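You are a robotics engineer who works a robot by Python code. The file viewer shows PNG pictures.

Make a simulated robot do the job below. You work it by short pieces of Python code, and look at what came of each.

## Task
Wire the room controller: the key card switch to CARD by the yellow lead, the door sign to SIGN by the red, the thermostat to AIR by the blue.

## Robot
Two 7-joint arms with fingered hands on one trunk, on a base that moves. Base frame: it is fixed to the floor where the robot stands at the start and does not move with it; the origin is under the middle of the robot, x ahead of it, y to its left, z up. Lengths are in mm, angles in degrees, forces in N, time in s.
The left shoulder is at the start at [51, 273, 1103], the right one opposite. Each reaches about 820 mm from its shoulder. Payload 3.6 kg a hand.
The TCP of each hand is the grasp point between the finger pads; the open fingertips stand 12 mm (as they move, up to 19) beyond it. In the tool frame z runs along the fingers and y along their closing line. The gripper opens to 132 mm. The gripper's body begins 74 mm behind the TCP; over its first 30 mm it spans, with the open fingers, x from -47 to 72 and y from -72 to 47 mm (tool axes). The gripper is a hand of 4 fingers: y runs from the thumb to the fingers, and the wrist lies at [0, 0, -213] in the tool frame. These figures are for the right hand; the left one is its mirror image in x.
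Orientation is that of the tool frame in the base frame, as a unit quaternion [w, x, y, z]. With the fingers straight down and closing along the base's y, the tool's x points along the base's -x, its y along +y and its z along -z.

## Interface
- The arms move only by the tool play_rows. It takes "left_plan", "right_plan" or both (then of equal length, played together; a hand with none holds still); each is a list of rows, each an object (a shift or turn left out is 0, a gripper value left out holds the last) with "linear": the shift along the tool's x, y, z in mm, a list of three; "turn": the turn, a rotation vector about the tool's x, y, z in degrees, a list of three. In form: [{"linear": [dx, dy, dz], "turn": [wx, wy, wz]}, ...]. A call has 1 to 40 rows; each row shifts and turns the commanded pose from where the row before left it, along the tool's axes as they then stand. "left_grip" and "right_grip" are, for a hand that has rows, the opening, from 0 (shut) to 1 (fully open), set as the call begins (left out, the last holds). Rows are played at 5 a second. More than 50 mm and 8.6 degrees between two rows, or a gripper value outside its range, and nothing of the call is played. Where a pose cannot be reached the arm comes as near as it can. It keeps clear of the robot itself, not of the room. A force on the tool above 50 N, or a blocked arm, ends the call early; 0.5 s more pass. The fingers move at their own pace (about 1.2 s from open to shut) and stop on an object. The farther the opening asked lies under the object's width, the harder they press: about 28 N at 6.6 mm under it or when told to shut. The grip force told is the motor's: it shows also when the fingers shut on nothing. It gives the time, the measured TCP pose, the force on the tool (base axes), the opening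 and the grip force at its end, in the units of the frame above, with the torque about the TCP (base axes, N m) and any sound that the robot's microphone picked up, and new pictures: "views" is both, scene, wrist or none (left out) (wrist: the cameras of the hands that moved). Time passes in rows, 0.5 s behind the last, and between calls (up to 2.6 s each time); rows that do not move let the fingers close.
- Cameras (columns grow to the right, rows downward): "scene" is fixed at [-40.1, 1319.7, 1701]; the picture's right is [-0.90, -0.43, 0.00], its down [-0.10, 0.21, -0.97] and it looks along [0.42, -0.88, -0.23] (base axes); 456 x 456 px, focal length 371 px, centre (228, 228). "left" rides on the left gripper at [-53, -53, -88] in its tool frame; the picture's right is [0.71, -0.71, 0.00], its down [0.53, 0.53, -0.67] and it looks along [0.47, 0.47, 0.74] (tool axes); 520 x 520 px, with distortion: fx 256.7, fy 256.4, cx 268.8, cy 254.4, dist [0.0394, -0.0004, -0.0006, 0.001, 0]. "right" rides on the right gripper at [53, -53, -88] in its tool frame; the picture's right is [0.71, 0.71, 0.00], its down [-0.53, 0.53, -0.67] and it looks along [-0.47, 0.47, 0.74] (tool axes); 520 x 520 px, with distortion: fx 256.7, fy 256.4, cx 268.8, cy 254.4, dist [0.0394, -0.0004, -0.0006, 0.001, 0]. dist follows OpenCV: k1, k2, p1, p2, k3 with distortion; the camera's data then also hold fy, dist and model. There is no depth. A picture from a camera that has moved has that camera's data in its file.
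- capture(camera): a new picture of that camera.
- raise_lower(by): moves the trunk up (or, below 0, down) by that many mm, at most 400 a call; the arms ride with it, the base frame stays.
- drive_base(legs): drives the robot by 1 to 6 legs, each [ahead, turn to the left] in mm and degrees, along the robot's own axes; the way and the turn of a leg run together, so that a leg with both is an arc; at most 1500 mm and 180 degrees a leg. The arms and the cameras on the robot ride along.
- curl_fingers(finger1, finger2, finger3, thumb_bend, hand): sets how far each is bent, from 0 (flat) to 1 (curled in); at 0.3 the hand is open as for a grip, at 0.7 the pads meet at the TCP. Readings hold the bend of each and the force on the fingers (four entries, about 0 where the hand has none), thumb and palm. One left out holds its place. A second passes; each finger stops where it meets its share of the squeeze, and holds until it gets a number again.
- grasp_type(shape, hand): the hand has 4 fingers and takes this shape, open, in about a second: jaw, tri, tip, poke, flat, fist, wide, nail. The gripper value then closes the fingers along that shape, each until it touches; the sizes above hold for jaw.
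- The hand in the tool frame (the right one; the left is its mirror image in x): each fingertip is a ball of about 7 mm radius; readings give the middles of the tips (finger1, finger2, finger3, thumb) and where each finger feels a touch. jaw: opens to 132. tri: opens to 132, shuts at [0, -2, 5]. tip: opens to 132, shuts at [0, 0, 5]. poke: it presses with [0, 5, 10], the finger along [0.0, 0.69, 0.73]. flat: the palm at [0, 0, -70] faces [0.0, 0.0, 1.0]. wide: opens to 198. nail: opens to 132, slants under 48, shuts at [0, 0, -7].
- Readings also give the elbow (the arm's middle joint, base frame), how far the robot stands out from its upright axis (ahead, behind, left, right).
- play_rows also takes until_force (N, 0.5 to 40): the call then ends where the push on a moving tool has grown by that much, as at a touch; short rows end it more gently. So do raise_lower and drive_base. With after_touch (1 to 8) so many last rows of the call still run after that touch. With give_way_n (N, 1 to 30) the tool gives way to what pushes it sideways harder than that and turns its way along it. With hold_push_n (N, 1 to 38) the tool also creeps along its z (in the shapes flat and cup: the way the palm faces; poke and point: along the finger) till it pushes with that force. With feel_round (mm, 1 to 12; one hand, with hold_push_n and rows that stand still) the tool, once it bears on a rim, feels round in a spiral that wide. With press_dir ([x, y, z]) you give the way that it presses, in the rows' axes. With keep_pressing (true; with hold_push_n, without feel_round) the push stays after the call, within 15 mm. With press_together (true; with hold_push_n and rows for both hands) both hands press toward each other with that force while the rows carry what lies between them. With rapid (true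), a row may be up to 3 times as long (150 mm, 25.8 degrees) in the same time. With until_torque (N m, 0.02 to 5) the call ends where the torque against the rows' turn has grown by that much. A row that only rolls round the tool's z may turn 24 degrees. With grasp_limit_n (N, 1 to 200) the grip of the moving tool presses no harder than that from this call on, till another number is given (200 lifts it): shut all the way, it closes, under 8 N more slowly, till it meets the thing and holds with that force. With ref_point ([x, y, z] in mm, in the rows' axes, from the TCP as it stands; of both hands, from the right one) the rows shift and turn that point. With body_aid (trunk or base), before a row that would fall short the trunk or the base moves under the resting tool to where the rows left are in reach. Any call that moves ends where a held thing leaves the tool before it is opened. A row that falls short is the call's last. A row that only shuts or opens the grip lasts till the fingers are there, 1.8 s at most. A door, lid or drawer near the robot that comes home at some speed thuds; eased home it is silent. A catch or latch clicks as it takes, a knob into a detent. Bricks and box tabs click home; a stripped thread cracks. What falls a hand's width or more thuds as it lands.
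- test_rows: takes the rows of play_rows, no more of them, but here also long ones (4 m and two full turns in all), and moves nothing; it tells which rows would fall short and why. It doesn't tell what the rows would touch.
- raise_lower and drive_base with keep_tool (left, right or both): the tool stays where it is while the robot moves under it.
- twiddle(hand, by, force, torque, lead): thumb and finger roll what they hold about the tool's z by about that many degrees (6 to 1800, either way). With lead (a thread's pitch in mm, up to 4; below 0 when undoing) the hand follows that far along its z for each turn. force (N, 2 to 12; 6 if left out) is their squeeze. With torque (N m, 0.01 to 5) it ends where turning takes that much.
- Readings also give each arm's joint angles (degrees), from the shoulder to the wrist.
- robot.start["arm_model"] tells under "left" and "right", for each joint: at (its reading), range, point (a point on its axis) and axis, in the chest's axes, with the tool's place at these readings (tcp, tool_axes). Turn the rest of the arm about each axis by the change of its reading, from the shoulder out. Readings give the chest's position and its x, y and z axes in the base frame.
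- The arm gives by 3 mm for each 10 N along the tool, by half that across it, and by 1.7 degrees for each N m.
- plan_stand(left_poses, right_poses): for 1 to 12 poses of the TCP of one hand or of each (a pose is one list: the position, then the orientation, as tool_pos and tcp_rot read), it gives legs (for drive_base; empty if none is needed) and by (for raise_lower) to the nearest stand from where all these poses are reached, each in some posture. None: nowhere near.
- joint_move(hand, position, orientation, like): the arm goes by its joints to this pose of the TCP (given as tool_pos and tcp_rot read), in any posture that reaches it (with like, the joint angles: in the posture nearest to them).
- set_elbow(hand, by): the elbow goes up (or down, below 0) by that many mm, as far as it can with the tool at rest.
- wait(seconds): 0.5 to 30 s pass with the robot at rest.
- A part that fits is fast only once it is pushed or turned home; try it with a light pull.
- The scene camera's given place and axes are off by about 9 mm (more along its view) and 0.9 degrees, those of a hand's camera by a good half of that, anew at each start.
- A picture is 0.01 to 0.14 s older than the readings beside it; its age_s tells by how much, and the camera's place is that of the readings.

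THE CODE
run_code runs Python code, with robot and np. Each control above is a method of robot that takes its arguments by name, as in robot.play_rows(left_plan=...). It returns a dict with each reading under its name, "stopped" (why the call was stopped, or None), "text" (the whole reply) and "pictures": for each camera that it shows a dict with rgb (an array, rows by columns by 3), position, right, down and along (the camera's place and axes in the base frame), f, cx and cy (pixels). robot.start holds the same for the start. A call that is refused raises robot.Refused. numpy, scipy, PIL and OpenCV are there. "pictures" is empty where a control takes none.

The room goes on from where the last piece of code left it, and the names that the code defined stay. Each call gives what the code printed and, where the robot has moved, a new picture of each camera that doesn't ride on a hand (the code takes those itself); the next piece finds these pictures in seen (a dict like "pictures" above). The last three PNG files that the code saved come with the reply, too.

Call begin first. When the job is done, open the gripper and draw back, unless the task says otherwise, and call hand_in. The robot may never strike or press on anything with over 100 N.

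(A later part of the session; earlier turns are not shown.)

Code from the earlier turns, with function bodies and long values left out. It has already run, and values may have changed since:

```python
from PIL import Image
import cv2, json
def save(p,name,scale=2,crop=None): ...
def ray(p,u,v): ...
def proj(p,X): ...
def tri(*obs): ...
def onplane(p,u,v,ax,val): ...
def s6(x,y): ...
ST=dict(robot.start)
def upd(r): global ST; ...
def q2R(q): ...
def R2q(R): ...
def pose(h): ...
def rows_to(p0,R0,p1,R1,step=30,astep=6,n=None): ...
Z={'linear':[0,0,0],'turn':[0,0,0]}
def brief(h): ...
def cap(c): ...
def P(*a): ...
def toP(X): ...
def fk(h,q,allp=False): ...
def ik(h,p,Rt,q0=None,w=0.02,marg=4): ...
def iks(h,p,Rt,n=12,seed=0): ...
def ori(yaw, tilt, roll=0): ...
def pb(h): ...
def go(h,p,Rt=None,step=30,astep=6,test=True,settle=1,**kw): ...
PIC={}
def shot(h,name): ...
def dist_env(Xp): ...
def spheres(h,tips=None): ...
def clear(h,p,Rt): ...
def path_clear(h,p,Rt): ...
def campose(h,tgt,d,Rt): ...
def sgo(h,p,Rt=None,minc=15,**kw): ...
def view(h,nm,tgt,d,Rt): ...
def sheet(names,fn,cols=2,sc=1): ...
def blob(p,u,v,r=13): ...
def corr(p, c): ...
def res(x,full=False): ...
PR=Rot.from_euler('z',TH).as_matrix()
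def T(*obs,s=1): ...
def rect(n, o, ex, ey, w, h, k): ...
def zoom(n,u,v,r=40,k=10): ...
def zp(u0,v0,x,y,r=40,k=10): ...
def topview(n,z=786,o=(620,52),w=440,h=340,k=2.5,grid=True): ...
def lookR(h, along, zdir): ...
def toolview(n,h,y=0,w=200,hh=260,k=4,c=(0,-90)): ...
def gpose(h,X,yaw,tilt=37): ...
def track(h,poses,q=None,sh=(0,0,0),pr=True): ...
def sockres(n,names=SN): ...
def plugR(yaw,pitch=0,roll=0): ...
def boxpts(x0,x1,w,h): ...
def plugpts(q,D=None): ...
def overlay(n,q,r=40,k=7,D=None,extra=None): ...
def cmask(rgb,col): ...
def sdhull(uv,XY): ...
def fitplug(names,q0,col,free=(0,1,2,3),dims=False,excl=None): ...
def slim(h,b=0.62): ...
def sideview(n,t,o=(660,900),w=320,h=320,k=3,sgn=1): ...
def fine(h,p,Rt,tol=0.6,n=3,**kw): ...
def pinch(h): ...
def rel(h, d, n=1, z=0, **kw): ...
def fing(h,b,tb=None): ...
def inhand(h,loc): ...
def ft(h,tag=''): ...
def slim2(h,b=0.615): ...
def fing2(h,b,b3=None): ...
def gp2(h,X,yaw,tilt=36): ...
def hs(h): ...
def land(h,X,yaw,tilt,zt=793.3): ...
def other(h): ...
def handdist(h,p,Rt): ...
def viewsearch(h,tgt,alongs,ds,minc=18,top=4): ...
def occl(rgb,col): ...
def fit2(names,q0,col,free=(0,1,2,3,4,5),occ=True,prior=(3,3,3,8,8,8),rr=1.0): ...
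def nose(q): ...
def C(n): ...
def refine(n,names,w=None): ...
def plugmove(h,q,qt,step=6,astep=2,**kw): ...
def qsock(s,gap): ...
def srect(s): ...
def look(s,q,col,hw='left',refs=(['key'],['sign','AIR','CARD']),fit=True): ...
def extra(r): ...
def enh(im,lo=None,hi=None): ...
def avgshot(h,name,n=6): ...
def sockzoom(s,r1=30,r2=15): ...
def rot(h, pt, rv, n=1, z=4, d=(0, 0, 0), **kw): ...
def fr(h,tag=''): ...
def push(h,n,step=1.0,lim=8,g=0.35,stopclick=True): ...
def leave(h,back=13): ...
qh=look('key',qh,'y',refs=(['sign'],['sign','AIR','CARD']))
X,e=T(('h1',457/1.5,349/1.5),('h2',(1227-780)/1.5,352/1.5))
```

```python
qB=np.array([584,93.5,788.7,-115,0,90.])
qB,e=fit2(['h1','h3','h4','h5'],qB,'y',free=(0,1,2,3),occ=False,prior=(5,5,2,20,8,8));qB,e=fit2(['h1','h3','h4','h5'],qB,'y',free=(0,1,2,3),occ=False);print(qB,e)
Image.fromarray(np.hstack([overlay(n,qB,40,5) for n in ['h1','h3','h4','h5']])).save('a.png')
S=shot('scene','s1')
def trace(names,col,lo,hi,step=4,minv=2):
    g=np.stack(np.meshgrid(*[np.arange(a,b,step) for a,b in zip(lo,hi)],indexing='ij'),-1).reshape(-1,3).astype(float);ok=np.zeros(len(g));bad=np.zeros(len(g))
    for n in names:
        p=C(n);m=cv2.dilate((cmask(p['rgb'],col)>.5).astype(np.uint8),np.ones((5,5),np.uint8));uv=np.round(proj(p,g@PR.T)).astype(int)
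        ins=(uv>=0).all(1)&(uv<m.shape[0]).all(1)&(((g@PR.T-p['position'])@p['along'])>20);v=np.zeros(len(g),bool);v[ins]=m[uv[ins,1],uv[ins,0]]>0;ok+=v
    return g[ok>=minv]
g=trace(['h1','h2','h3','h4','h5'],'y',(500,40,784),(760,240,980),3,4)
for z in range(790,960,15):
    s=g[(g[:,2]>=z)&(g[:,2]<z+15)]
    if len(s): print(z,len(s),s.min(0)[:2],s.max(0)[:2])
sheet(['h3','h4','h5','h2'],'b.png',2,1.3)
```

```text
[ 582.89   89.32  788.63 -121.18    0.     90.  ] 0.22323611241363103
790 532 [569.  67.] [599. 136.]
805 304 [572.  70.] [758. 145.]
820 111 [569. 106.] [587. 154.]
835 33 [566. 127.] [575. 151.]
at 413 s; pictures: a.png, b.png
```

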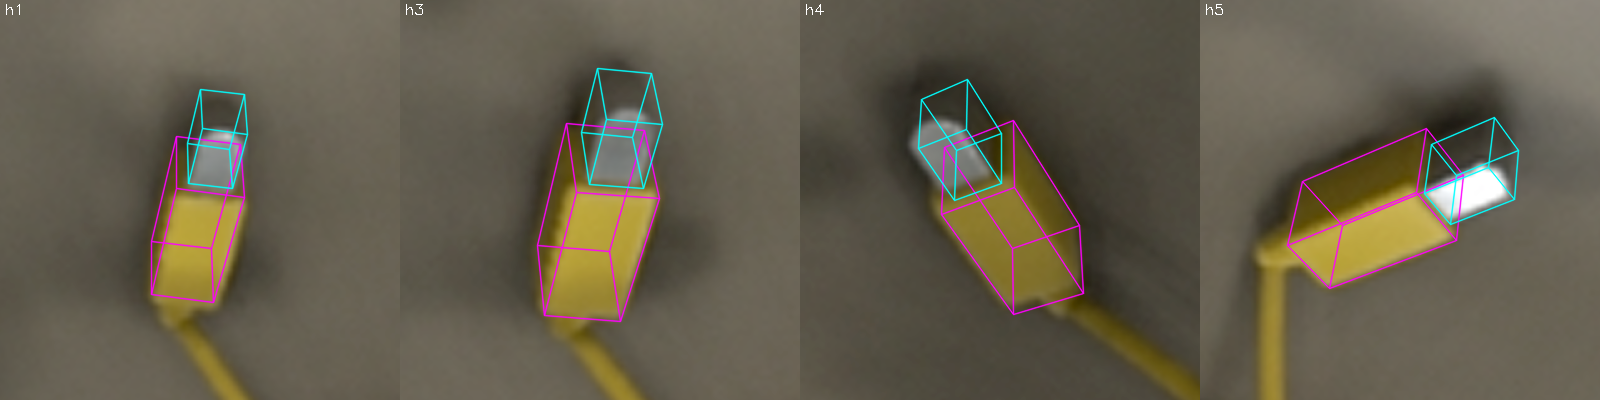

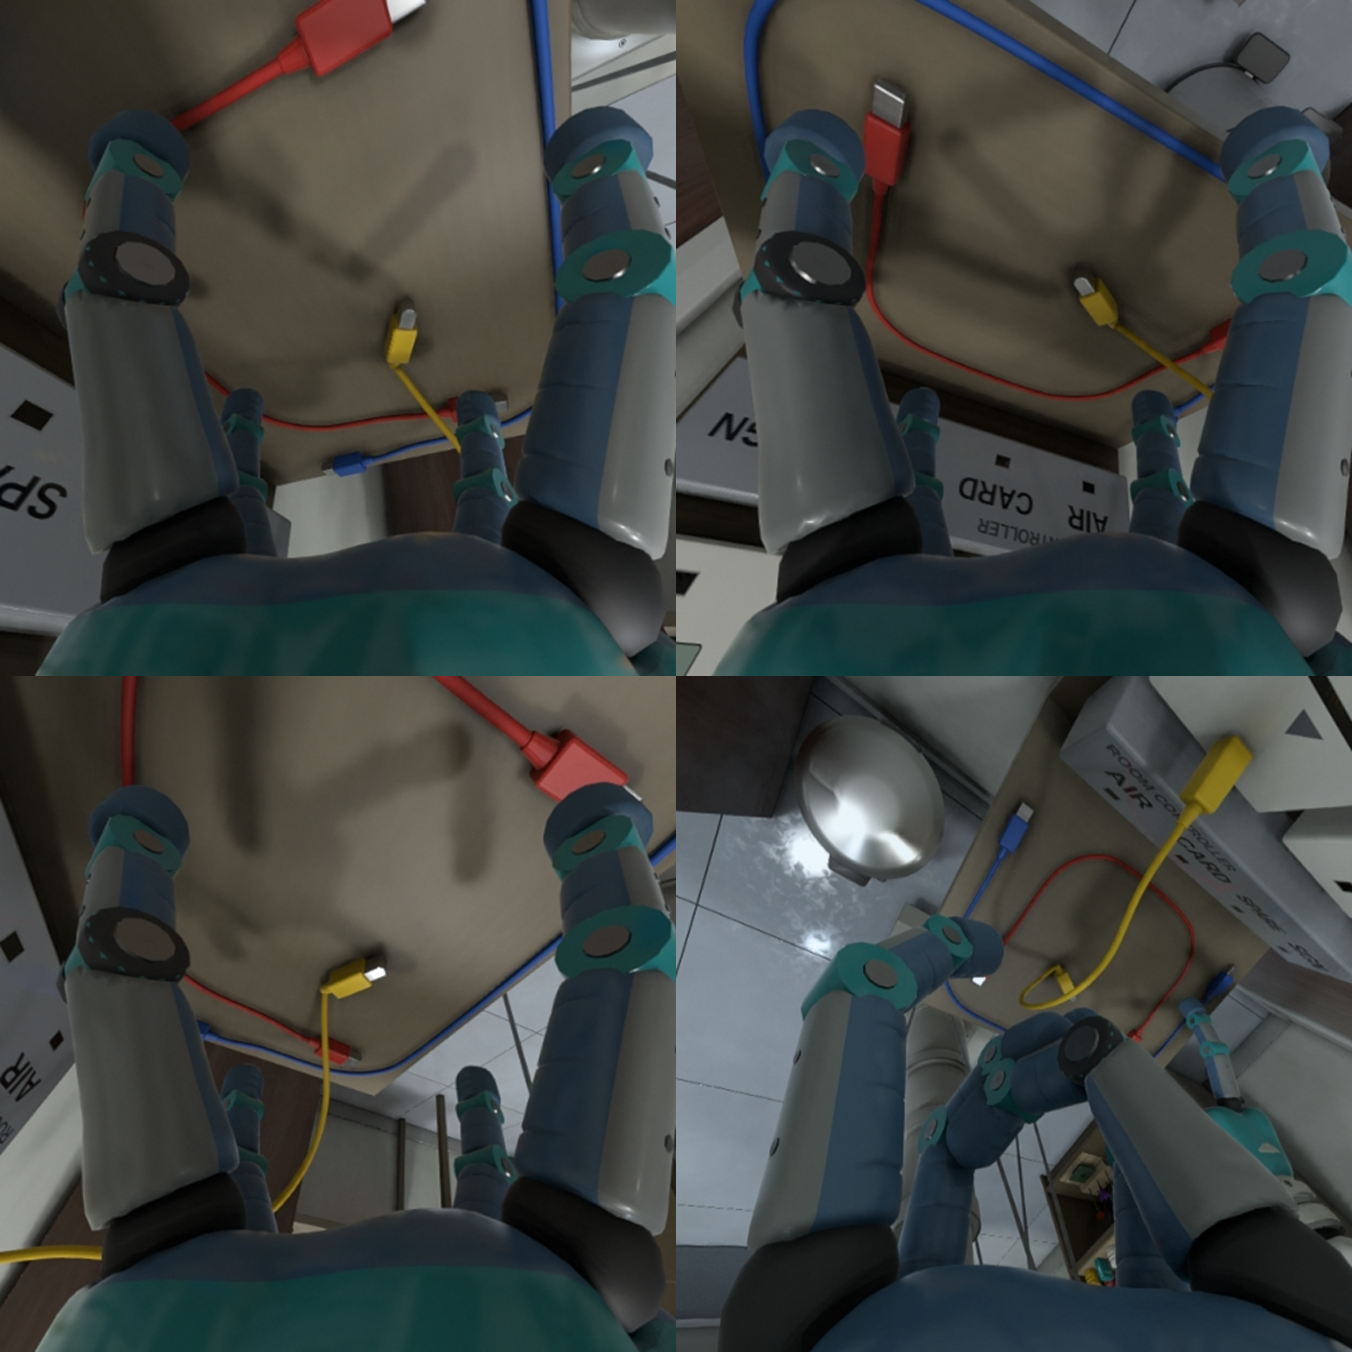

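```python
go('left',*gp2('left',(600,300,1030),-10,20));pb('left')
sgo('right',P(580,20,890),ori(0,0));slim2('right',0.62)
go('right',*gp2('right',(580,40,860),-121,0));pb('right')
go('right',*gp2('right',(583,89,830),-121,0),step=15,settle=2);pb('right');shot('right','h6')
fine('right',*gp2('right',(qB[0],qB[1],806),-121,0));r=go('right',*gp2('right',(qB[0],qB[1],791),-121,0),step=4,until_force=2,settle=2);hs('right')
shot('right','h7');Image.fromarray(np.hstack([overlay('h6',qB,60,5),overlay('h7',qB,60,5)])).save('a.png');save(cap('scene'),'s.png',6,(130,280,270,430))
```

```text
left P [ 599.39  300.33 1034.6 ] z [0.33, -0.06, -0.94] x [-0.18, -0.98, 0.0] F [ 0.66  0.85 -1.2 ] w 40.0 J [122, 74, -122, 132, 83, -50, -109] elb [ 409.  536. 1378.] None
 [[20.2, 0.1, 5.8], [0.3, -5.3, -22.2], [-20.0, 0.4, 5.1], [-0.2, 23.5, -37.7]] [0.62, 0.87, 0.62, 1.0] [0.0, 0.0, 0.0, 0.0, 0.0, 0.0]
right P [580.55  38.96 865.6 ] z [-0.0, 0.0, -1.0] x [-0.86, 0.51, 0.01] F [ 0.78 -0.54  0.1 ] w 37.8 J [66, 18, -70, 92, 67, -91, 22] elb [ 512. -238. 1084.] None
right P [583.4  90.5 835.9] z [0.0, -0.0, -1.0] x [-0.85, 0.52, -0.0] F [1.13 0.3  0.  ] w 37.8 J [67, 8, -72, 78, 64, -88, 21] elb [ 507. -187. 1074.] None
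right P [582.52  90.34 795.2 ] F [0.15 0.16 0.1 ] tips [20.2, 0.1, 5.8] [-20.0, 0.4, 5.1] ff [0.1, 0.1, 0.0, 0.0, 0.0, 0.1] bend [0.62, 0.87, 0.62, 1.0] gf 0.1 None
at 431 s; pictures: scene, a.png, s.png
```

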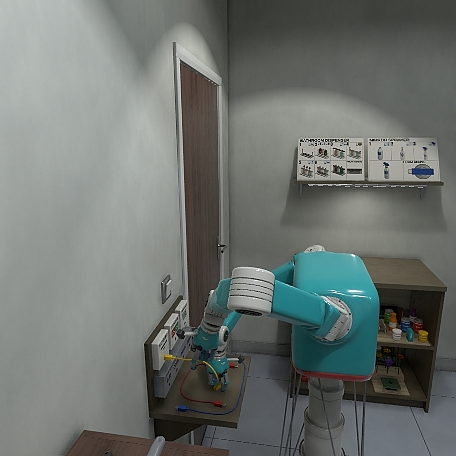

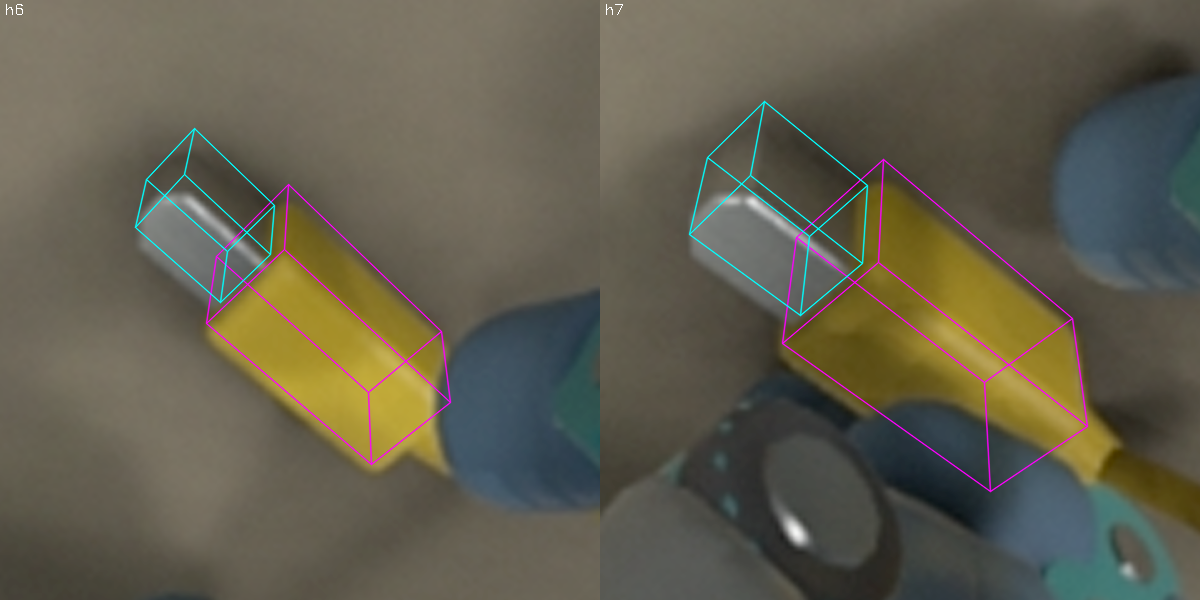

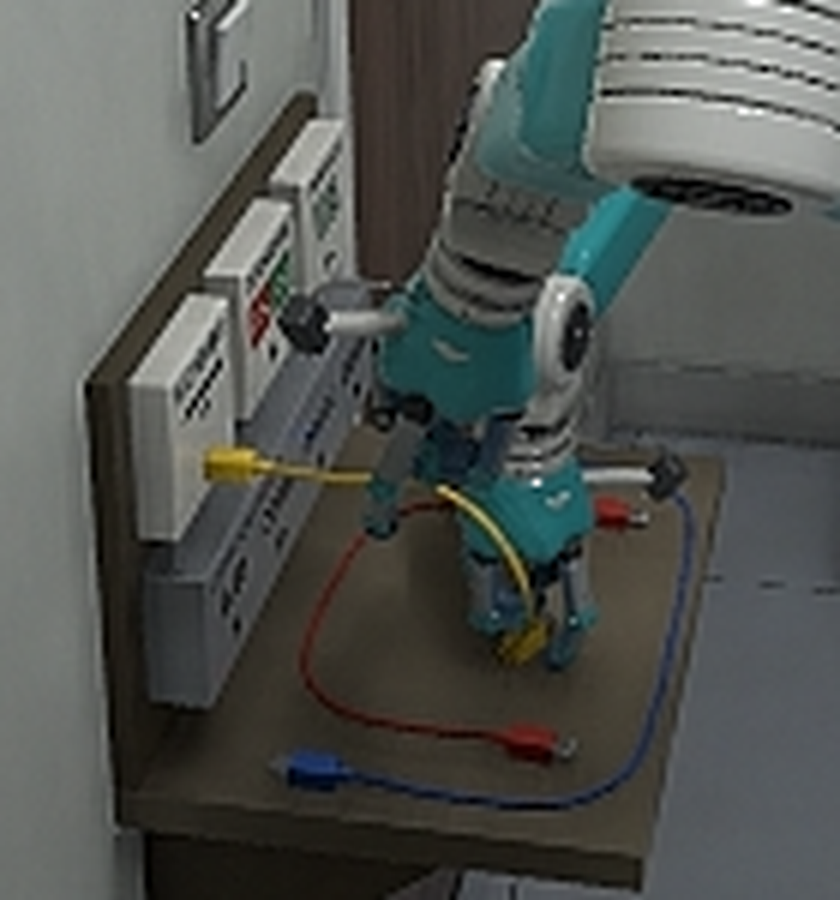

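```python
fing2('right',0.66);fing2('right',0.8);hs('right');print(ST['right_touch'])
z0=toP(ST['right_tool_pos'])[2]
rel('right',(0,0,16),3,1);hs('right')
go('right',*gp2('right',(600,55,806),-60,0),step=8,astep=5);hs('right')
go('right',*gp2('right',(630,45,806),0,0),step=8,astep=5,settle=2);hs('right');pb('right')
shot('right','h7');save(PIC['h7'],'a.png',1.5);save(cap('scene'),'s.png',6,(130,280,270,430))
```

```text
right P [582.58  90.21 795.3 ] F [-0.16  0.15  0.1 ] tips [11.2, 0.9, 4.7] [-10.1, -0.1, 4.7] ff [8.4, 0.0, 8.3, 0.1, 0.0, 0.1] bend [0.68, 0.87, 0.68, 1.0] gf 8.4 None
[[6.6, -0.5, 5.2], None, [-7.1, 0.0, 5.0], None]
right P [582.85  90.76 810.6 ] F [0.34 0.11 0.3 ] tips [11.2, 0.9, 4.7] [-10.1, -0.1, 4.7] ff [8.3, 0.0, 8.5, 0.0, 0.0, 0.1] bend [0.68, 0.87, 0.68, 1.0] gf 8.4 None
right P [599.12  54.92 811.5 ] F [-0.02 -0.41 -0.5 ] tips [11.2, 0.9, 4.7] [-10.1, -0.1, 4.7] ff [8.4, 0.0, 8.3, 0.0, 0.1, 0.0] bend [0.68, 0.87, 0.68, 1.0] gf 8.6 None
right P [630.53  47.28 810.9 ] F [-0.31  0.72 -0.3 ] tips [11.2, 0.9, 4.7] [-10.1, -0.1, 4.7] ff [8.3, 0.0, 8.3, 0.0, 0.0, 0.0] bend [0.68, 0.87, 0.68, 1.0] gf 8.3 None
right P [630.53  47.28 810.9 ] z [-0.0, 0.0, -1.0] x [-0.0, -1.0, -0.0] F [-0.31  0.72 -0.3 ] w 35.0 J [73, 14, -83, 72, 76, -75, -108] elb [ 523. -210. 1105.] None
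at 440 s; pictures: scene, a.png, s.png
```

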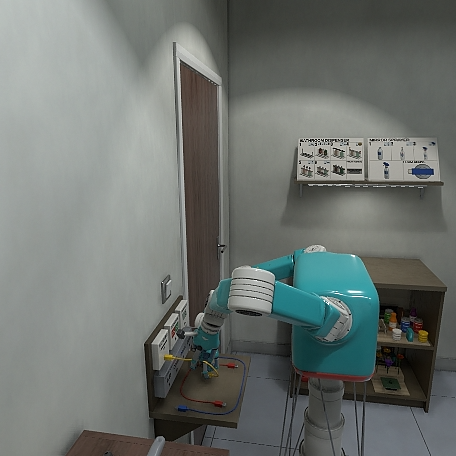

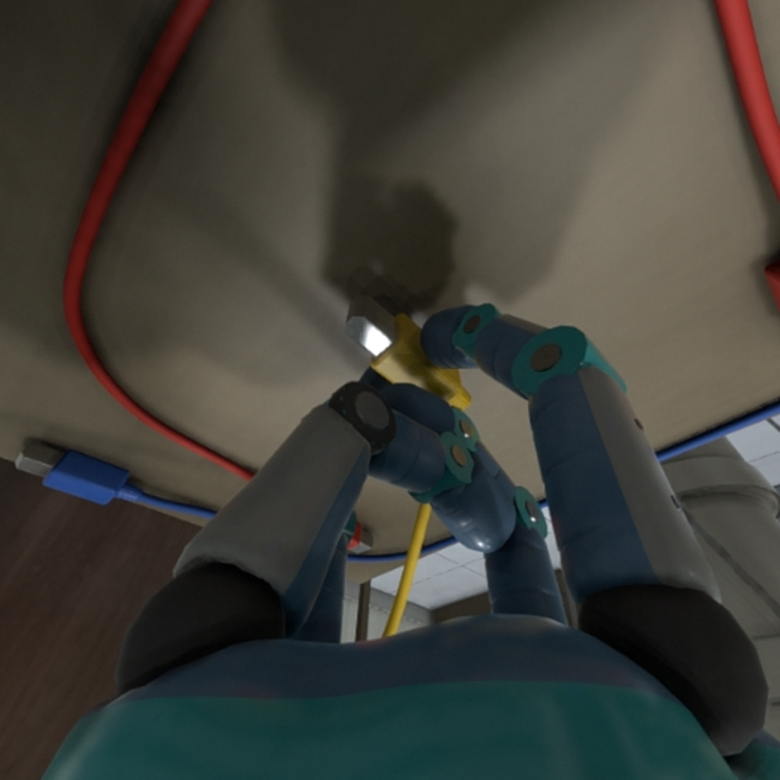

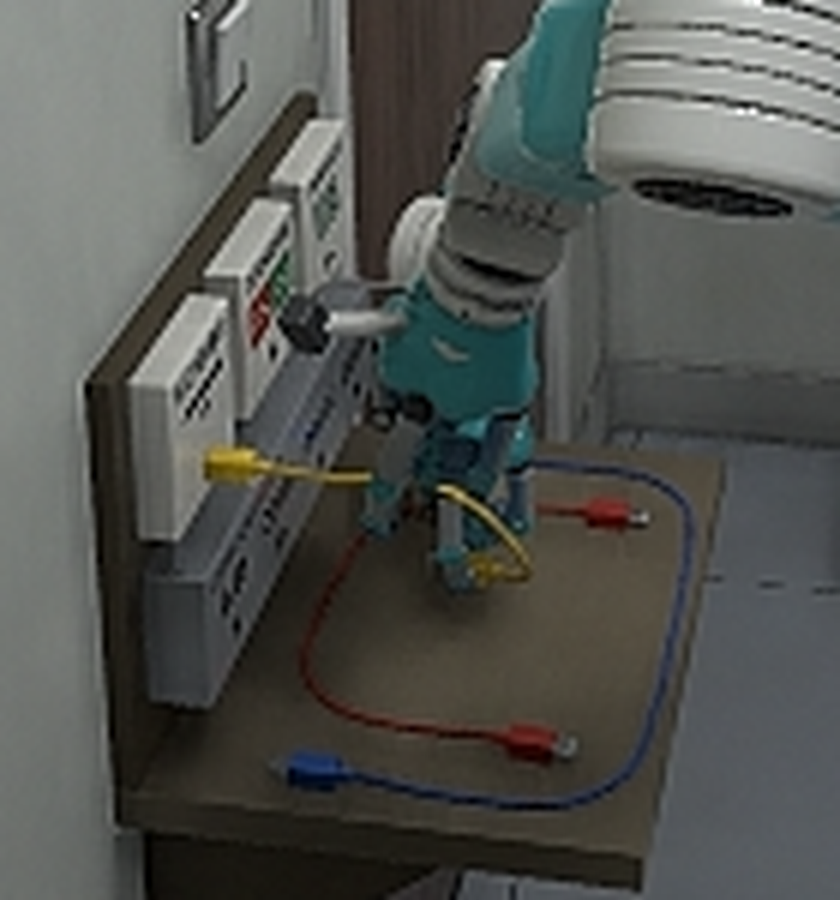

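```python
r=rel('right',(0,0,-15.5),8,2,until_force=1.5);hs('right')
fing2('right',0.63,0.56);hs('right')
shot('right','h6')
rel('right',(0,0,5.5),2,1)
r=rel('right',(0,22,0),14,2,until_force=3);hs('right')
shot('right','h7');sheet(['h6','h7'],'a.png',2,1.5)
```

```text
right P [629.48  45.09 795.9 ] F [-0.89  0.15  0.  ] tips [11.2, 0.9, 4.7] [-10.1, -0.1, 4.7] ff [8.4, 0.1, 8.3, 0.1, 0.1, 0.0] bend [0.68, 0.87, 0.68, 1.0] gf 8.3 None
right P [629.61  45.16 796.2 ] F [-0.41  0.02 -0.4 ] tips [18.9, 0.5, 5.0] [-29.0, -0.6, 5.9] ff [0.1, 0.0, 0.0, 0.1, 0.0, 0.1] bend [0.63, 0.88, 0.56, 1.0] gf 0.1 None
right P [630.9   65.81 800.7 ] F [ 0.5   0.27 -0.7 ] tips [18.8, 0.0, 5.8] [-30.3, 0.5, 4.9] ff [0.0, 0.0, 0.0, 0.0, 0.0, 0.0] bend [0.63, 0.87, 0.56, 1.0] gf 0.0 None
at 448 s; pictures: scene, a.png
```

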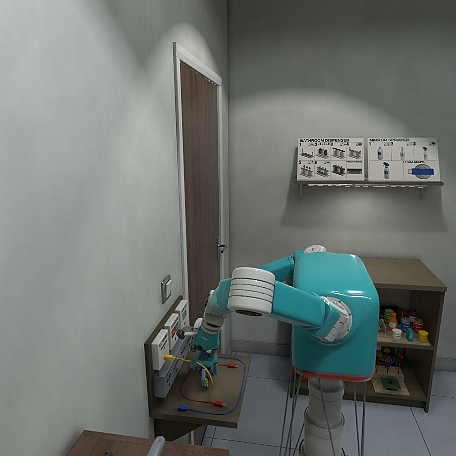

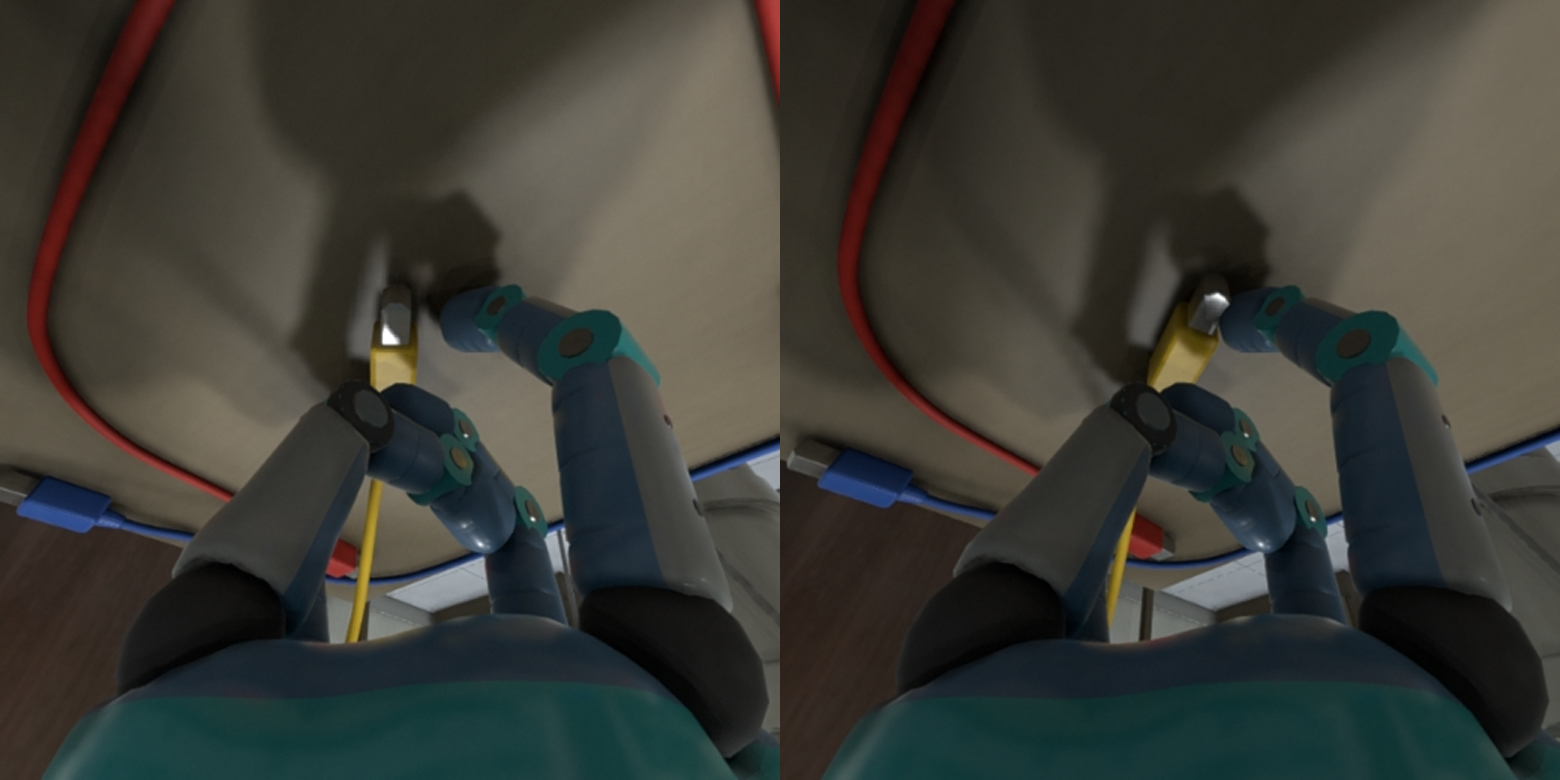

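```python
rel('right',(0,-8,25),3,2);shot('right','h1')
go('right',*gp2('right',(610,40,845),-50,0),step=15,settle=2);shot('right','h3')
go('right',*gp2('right',(605,40,850),-100,0),step=15,settle=2);shot('right','h4')
sheet(['h1','h3','h4'],'a.png',3,1.1);save(cap('scene'),'s.png',6,(130,280,270,430))
```

```text
at 455 s; pictures: scene, a.png, s.png
```

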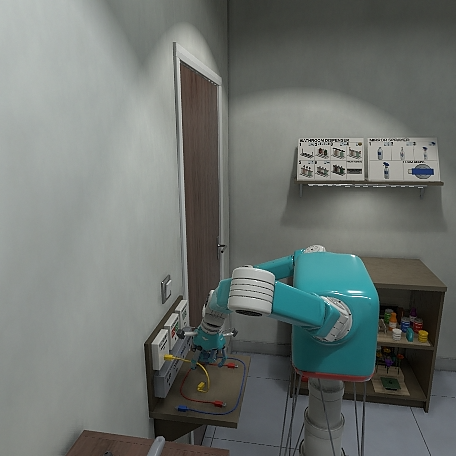

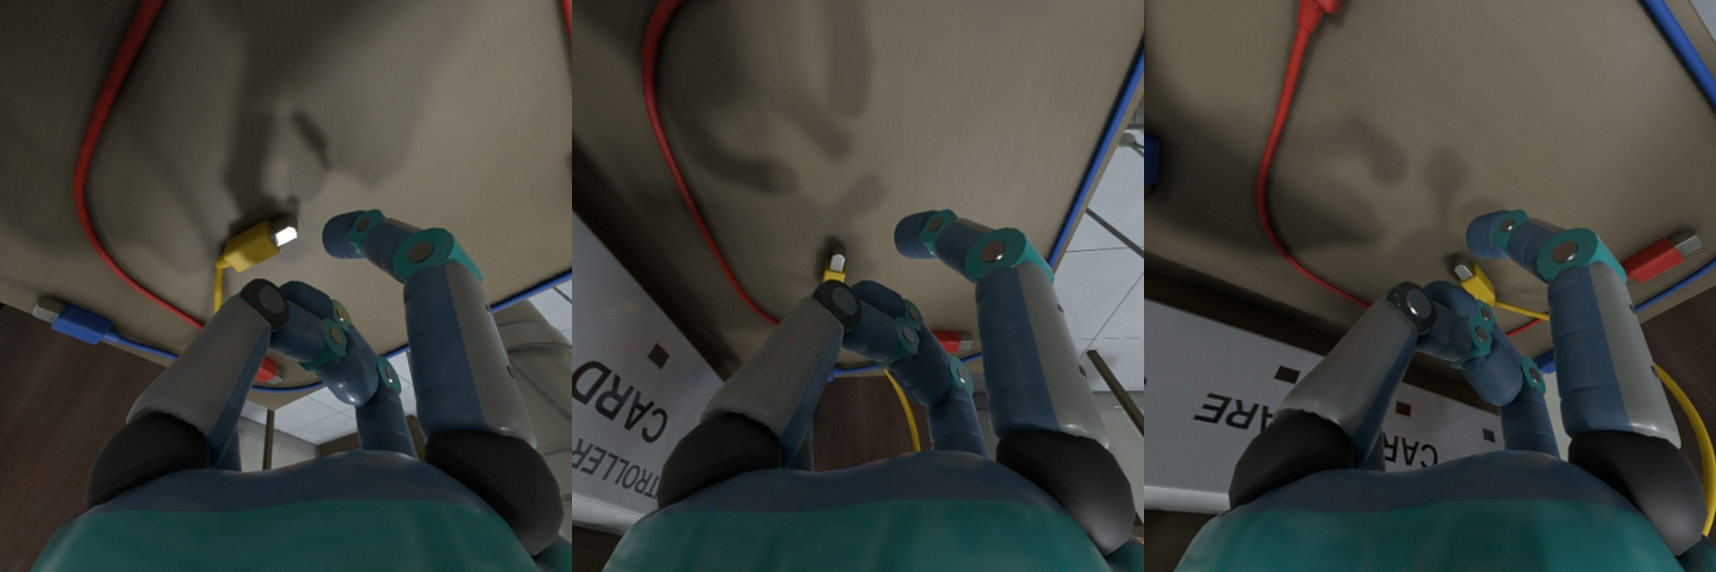

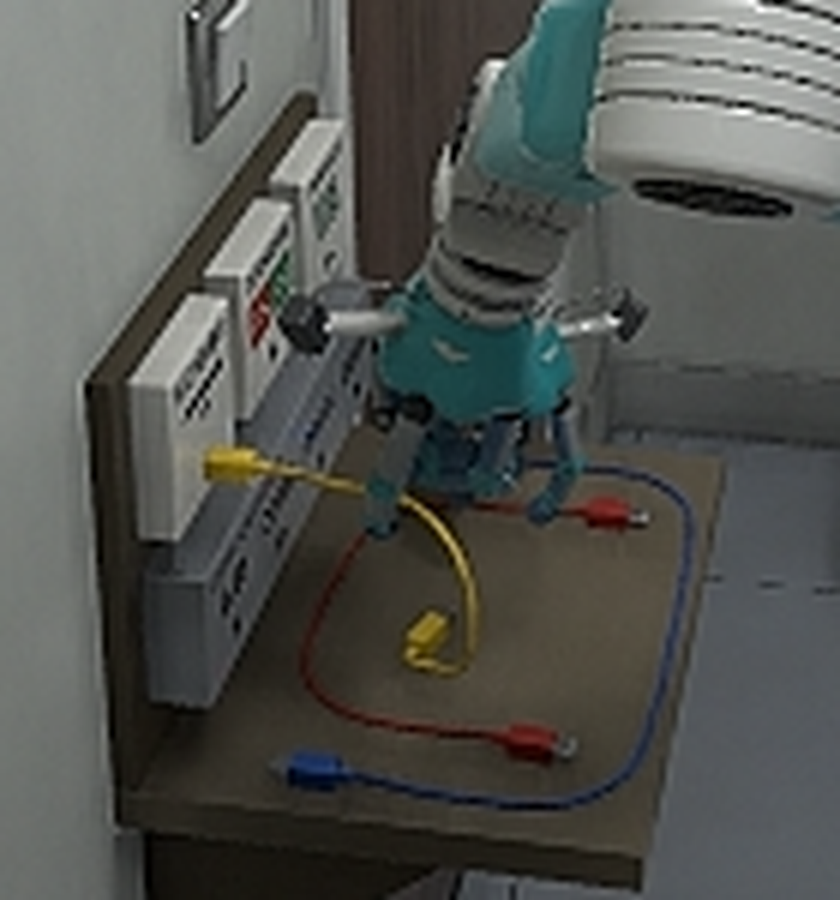

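```python
upd(robot.wait(seconds=3));shot('right','h5')
go('right',*gp2('right',(625,70,850),-150,0),step=15,settle=2);shot('right','h6');pb('right')
X,e=T(('h1',250/1.1,247/1.1),('h4',(1477-1144)/1.1,289/1.1));print(X,e)
qB=np.r_[X[:2],788.7,-105,0,90]
for i in range(2): qB,e=fit2(['h1','h4','h5','h6'],qB,'y',free=(0,1,2,3),prior=(5,5,1,20,8,8));print(qB,e)
Image.fromarray(np.hstack([overlay(n,qB,40,5) for n in ['h1','h4','h5','h6']])).save('a.png')
```

```text
right P [624.5   69.23 853.4 ] z [-0.0, 0.0, -1.0] x [-0.5, 0.86, 0.0] F [-0.82  0.03 -0.4 ] w 37.9 J [70, 10, -69, 73, 67, -88, 42] elb [ 513. -195. 1089.] None
[643.05  88.32 797.32] [5.4, 5.4]
[ 642.44   87.33  789.89 -103.29    0.     90.  ] 0.3860904853619836
[ 644.58   94.79  789.52 -106.49    0.     90.  ] 0.3574085772033141
at 460 s; pictures: scene, a.png
```

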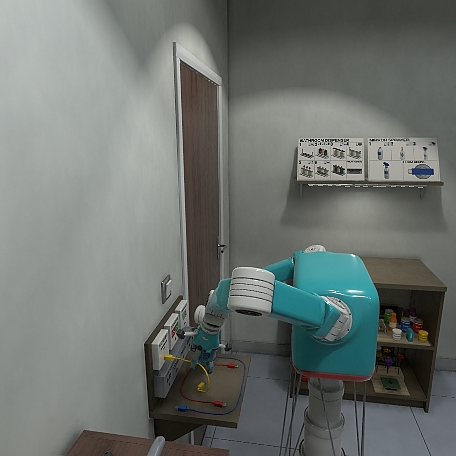

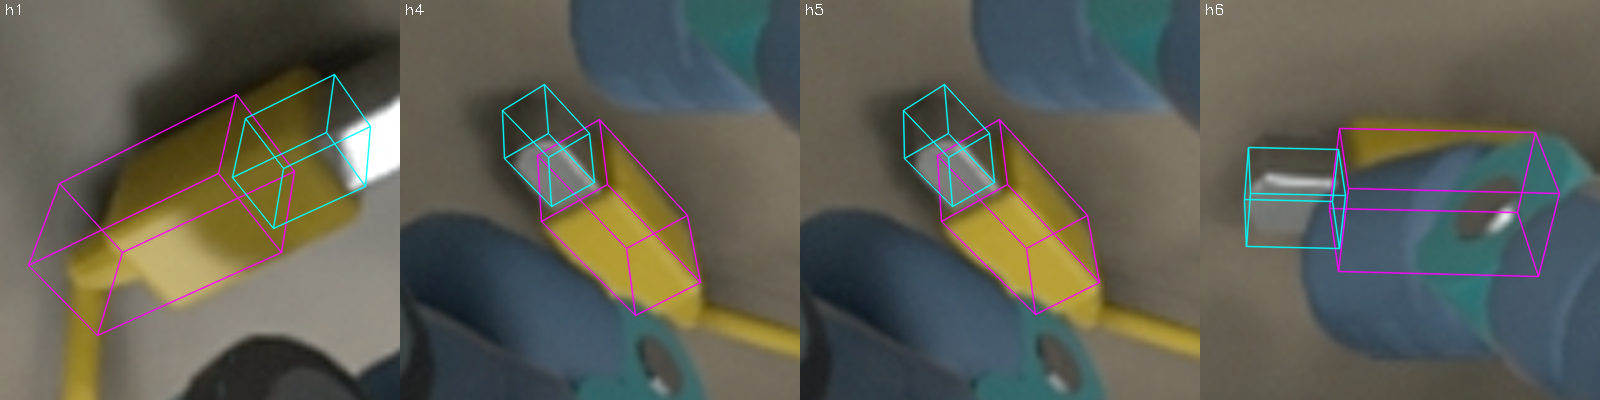

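```python
qB,e=fit2(['h5','h6'],np.r_[643.5,96,788.7,-107,0,90],'y',free=(0,1,3));print(qB,e)
fing2('right',0.70,0.55);hs('right')
yaw=qB[3];ex=toP(ori(yaw,0,270)[:,0]);print(ex)
tipx=ST['right_fingertips'][0][0]+1.0
c=qB[:3]+ex*(2.0-tipx)
fine('right',*gp2('right',(c[0],c[1],814),yaw,0));shot('right','h1')
r=rel('right',(0,0,-14),14,1,until_force=1.5);hs('right');print(ST.get('right_touch'));shot('right','h3')
Image.fromarray(np.hstack([overlay(n,qB,60,5) for n in ['h1','h3']])).save('a.png')
```

```text
[ 644.72   95.8   788.7  -108.28    0.     90.  ] 0.24485720329574295
right P [624.6  69.2 853.4] F [-0.37  0.52  0.4 ] tips [6.9, -0.6, 5.3] [-31.0, -0.6, 5.1] ff [0.0, 0.0, 0.0, 0.0, 0.1, 0.0] bend [0.7, 0.87, 0.55, 1.0] gf 0.0 None
[-0.95  0.31  0.  ]
right P [651.47  94.42 809.2 ] F [ 0.47 -0.55  1.7 ] tips [6.9, -0.6, 5.3] [-31.0, -0.6, 5.1] ff [1.6, 0.1, 0.1, 0.0, 0.0, 0.0] bend [0.7, 0.87, 0.55, 1.0] gf 0.8 stopped in row 13 (right hand): the force on the tool changed by as much as was asked; the commanded pose now lies on the row's line, as far along as the tool got
[[5.9, 0.2, 13.7], None, None, None]
at 470 s; pictures: scene, a.png
```

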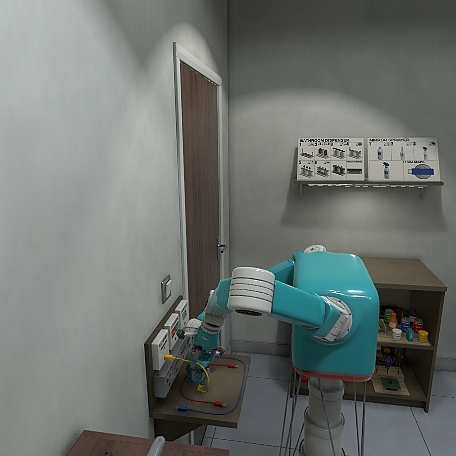

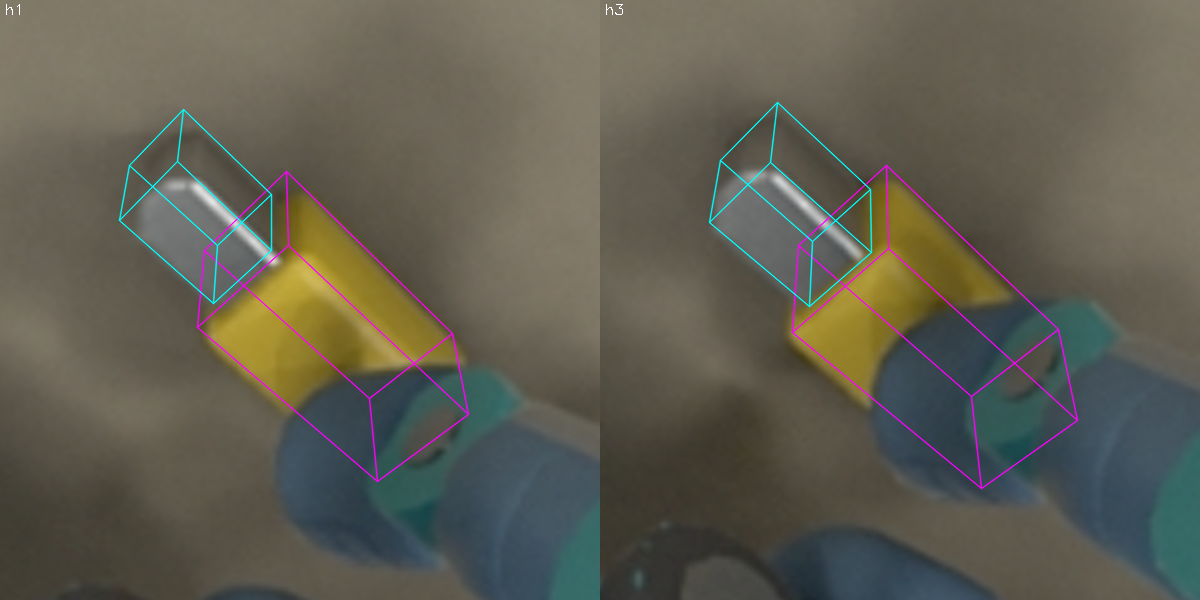

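```python
r=upd(robot.play_rows(right_plan=[{'linear':[0.8,0,0],'turn':[0,0,0]}]*14,hold_push_n=1.5));hs('right');print(ST.get('right_touch'));shot('right','h1')
r=upd(robot.play_rows(right_plan=[{'linear':[0.8,0,0],'turn':[0,0,0]}]*12,hold_push_n=1.5));hs('right');print(ST.get('right_touch'));shot('right','h3')
Image.fromarray(np.hstack([enh(zoom(n,265,240,75,4)) for n in ['h1','h3']])).save('a.png')
```

```text
right P [640.39  97.84 807.8 ] F [-0.5  -0.27 -0.5 ] tips [6.9, -0.6, 5.3] [-31.0, -0.6, 5.1] ff [0.1, 0.0, 0.0, 0.0, 0.1, 0.0] bend [0.7, 0.88, 0.55, 1.0] gf 0.1 None
[[5.9, 0.2, 13.7], None, None, None]
right P [632.1  100.86 801.6 ] F [ 0.2  -0.37  0.3 ] tips [6.9, -0.6, 5.3] [-31.0, -0.6, 5.1] ff [0.0, 0.0, 0.0, 0.0, 0.0, 0.1] bend [0.7, 0.87, 0.55, 1.0] gf 0.1 None
[[5.9, 0.2, 13.7], None, None, None]
at 475 s; pictures: scene, a.png
```

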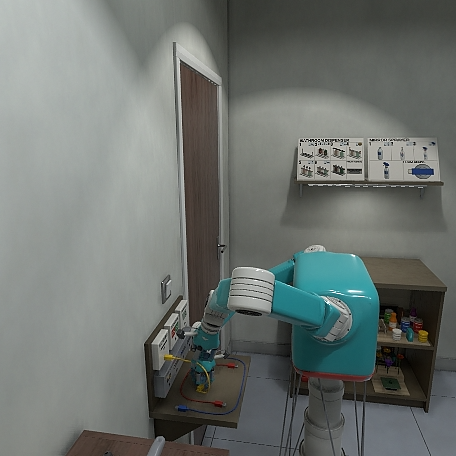

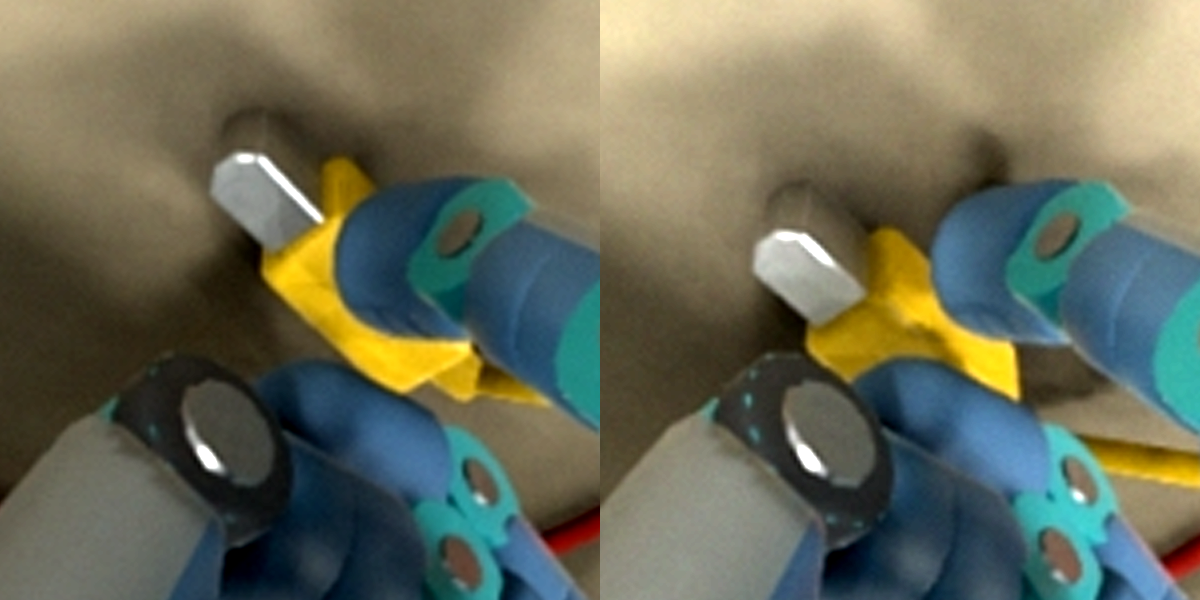

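```python
rel('right',(0,0,18),3,1);fing2('right',0.58,0.55)
go('right',*gp2('right',(640,100,822),-108,0),settle=2);shot('right','h5')
qB,e=fit2(['h5'],qB,'y',free=(0,1,3));print(qB,e)
im=[overlay('h5',qB,60,5)]
fing2('right',0.70,0.55)
yaw=qB[3];ex=toP(ori(yaw,0,270)[:,0])
c=qB[:3]+ex*(3.8-6.0)
fine('right',*gp2('right',(c[0],c[1],809),yaw,0),tol=0.4,n=4)
r=rel('right',(0,0,-9),12,1,until_force=1.5);hs('right');print(ST.get('right_touch'));shot('right','h3')
p_,R_=pose('right');tc=toP(p_+R_@np.array(ST['right_touch'][0]));print('touch',tc,(tc-qB[:3])@ex)
Image.fromarray(np.hstack(im+[overlay('h3',qB,60,5)])).save('a.png')
```

```text
[ 645.97  102.91  788.7  -111.24    0.     90.  ] 0.25168635600336287
right P [646.86 102.94 809.6 ] F [0.76 0.09 0.5 ] tips [7.2, -0.1, 5.2] [-31.0, -0.6, 5.1] ff [0.1, 0.1, 0.1, 0.0, 0.0, 0.0] bend [0.7, 0.87, 0.55, 1.0] gf 0.1 stopped in row 9 (right hand): the force on the tool changed by as much as was asked; the commanded pose now lies on the row's line, as far along as the tool got
[[5.9, 0.2, 13.7], None, None, None]
touch [641.44 105.28 795.9 ] 5.081451533121197
at 485 s; pictures: scene, a.png
```

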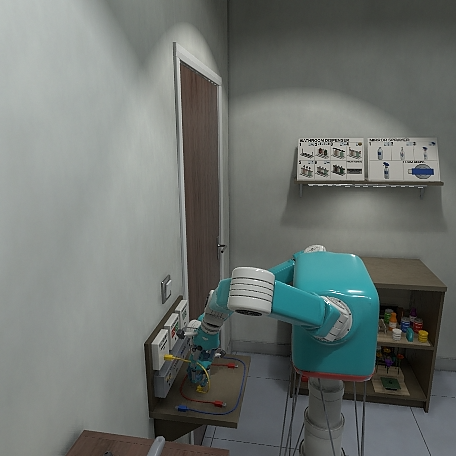

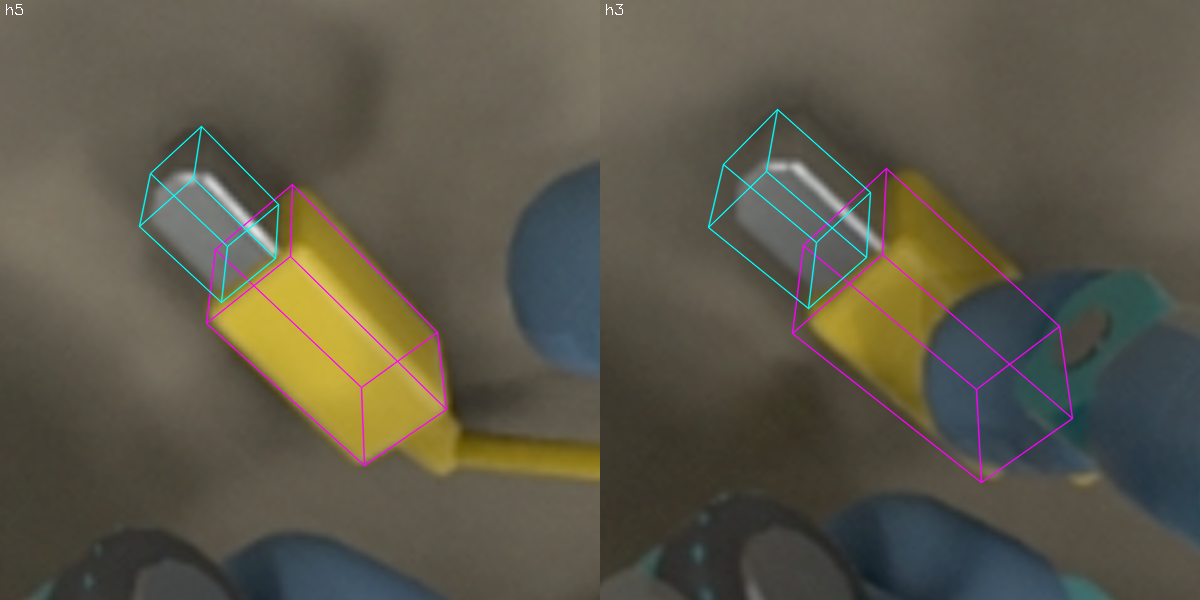

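```python
ims=[]
r=upd(robot.play_rows(right_plan=[Z]*4,hold_push_n=3));hs('right');print(r.get('right_touch'))
for k in range(4):
    r=upd(robot.play_rows(right_plan=[{'linear':[0.7,0,0],'turn':[0,0,0]}]*8,hold_push_n=3));hs('right');print(r.get('right_touch'));shot('right','h1');ims.append(enh(zoom('h1',265,240,66,3)))
Image.fromarray(np.hstack(ims)).save('a.png')
```

```text
right P [647.   102.69 809.4 ] F [ 0.73 -0.    3.2 ] tips [7.3, 0.6, 4.6] [-31.0, -0.6, 5.1] ff [2.7, 0.1, 0.0, 0.1, 0.0, 0.1] bend [0.7, 0.87, 0.55, 1.0] gf 1.9 None
[[7.0, 0.6, 13.3], None, None, None]
right P [641.29 106.01 805.5 ] F [0.34 0.11 0.  ] tips [5.8, -0.2, 5.3] [-31.0, -0.6, 5.1] ff [0.0, 0.0, 0.0, 0.0, 0.0, 0.0] bend [0.7, 0.87, 0.55, 1.0] gf 0.1 None
None
right P [635.93 107.98 796.  ] F [-0.81  0.44 -0.1 ] tips [7.0, -0.6, 6.0] [-31.0, -0.6, 5.1] ff [0.0, 0.0, 0.0, 0.0, 0.0, 0.1] bend [0.7, 0.87, 0.55, 1.0] gf 0.0 None
None
right P [630.28 108.26 794.1 ] F [1.13 1.03 1.5 ] tips [6.2, -0.2, 4.8] [-27.5, 0.7, 4.6] ff [2.6, 0.1, 0.0, 0.0, 0.1, 0.1] bend [0.7, 0.87, 0.57, 1.0] gf 1.5 None
[[4.6, 0.5, 12.7], None, None, None]
right P [624.61 110.94 791.2 ] F [-1.79 -0.42  5.8 ] tips [3.2, -0.2, 5.6] [-30.5, -0.4, 5.2] ff [4.4, 0.0, 1.5, 0.1, 0.0, 0.0] bend [0.71, 0.87, 0.56, 1.0] gf 3.4 None
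[[2.9, -0.1, 12.3], None, [-30.3, 0.4, 12.5], None]
at 495 s; pictures: scene, a.png
```

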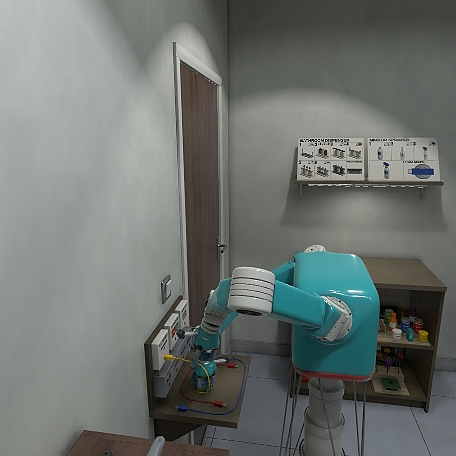

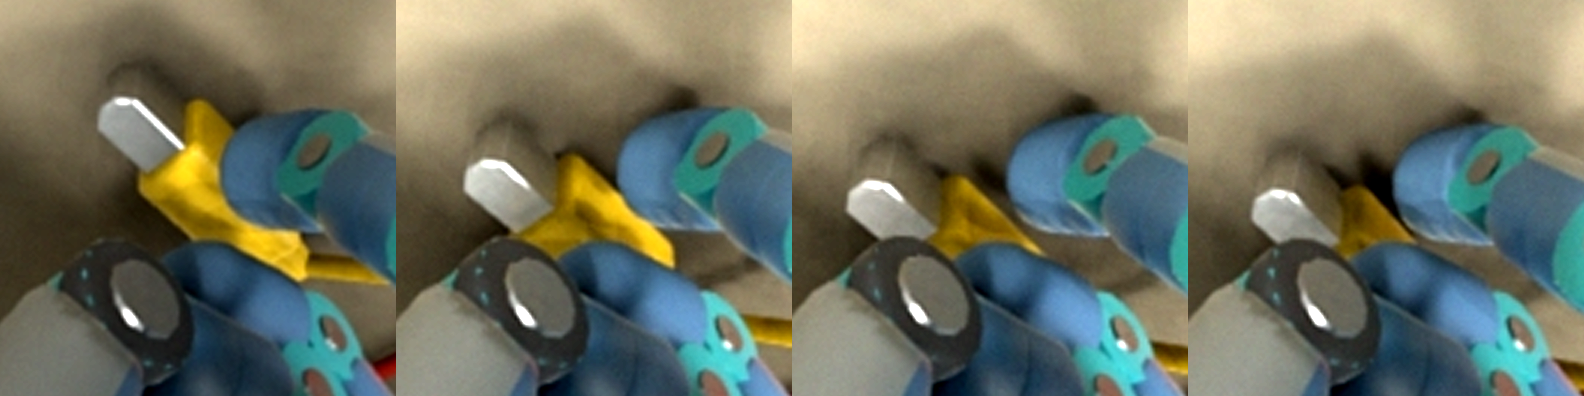

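```python
rel('right',(3,0,6),2,1);rel('right',(6,-2,22),3,1);fing2('right',0.58,0.55)
go('right',*gp2('right',(641,102,822),-110,0),settle=2);upd(robot.wait(seconds=2));shot('right','h5')
for i in range(2): qB,e=fit2(['h5'],qB,'y',free=(0,1,3));print(qB,e)
Image.fromarray(overlay('h5',qB,60,5)).save('a.png');save(cap('scene'),'s.png',6,(130,280,270,430))
```

```text
[ 642.62  111.52  788.7  -118.97    0.     90.  ] 0.28797016431443717
[ 642.66  111.66  788.7  -118.56    0.     90.  ] 0.28323988889747803
at 501 s; pictures: scene, a.png, s.png
```

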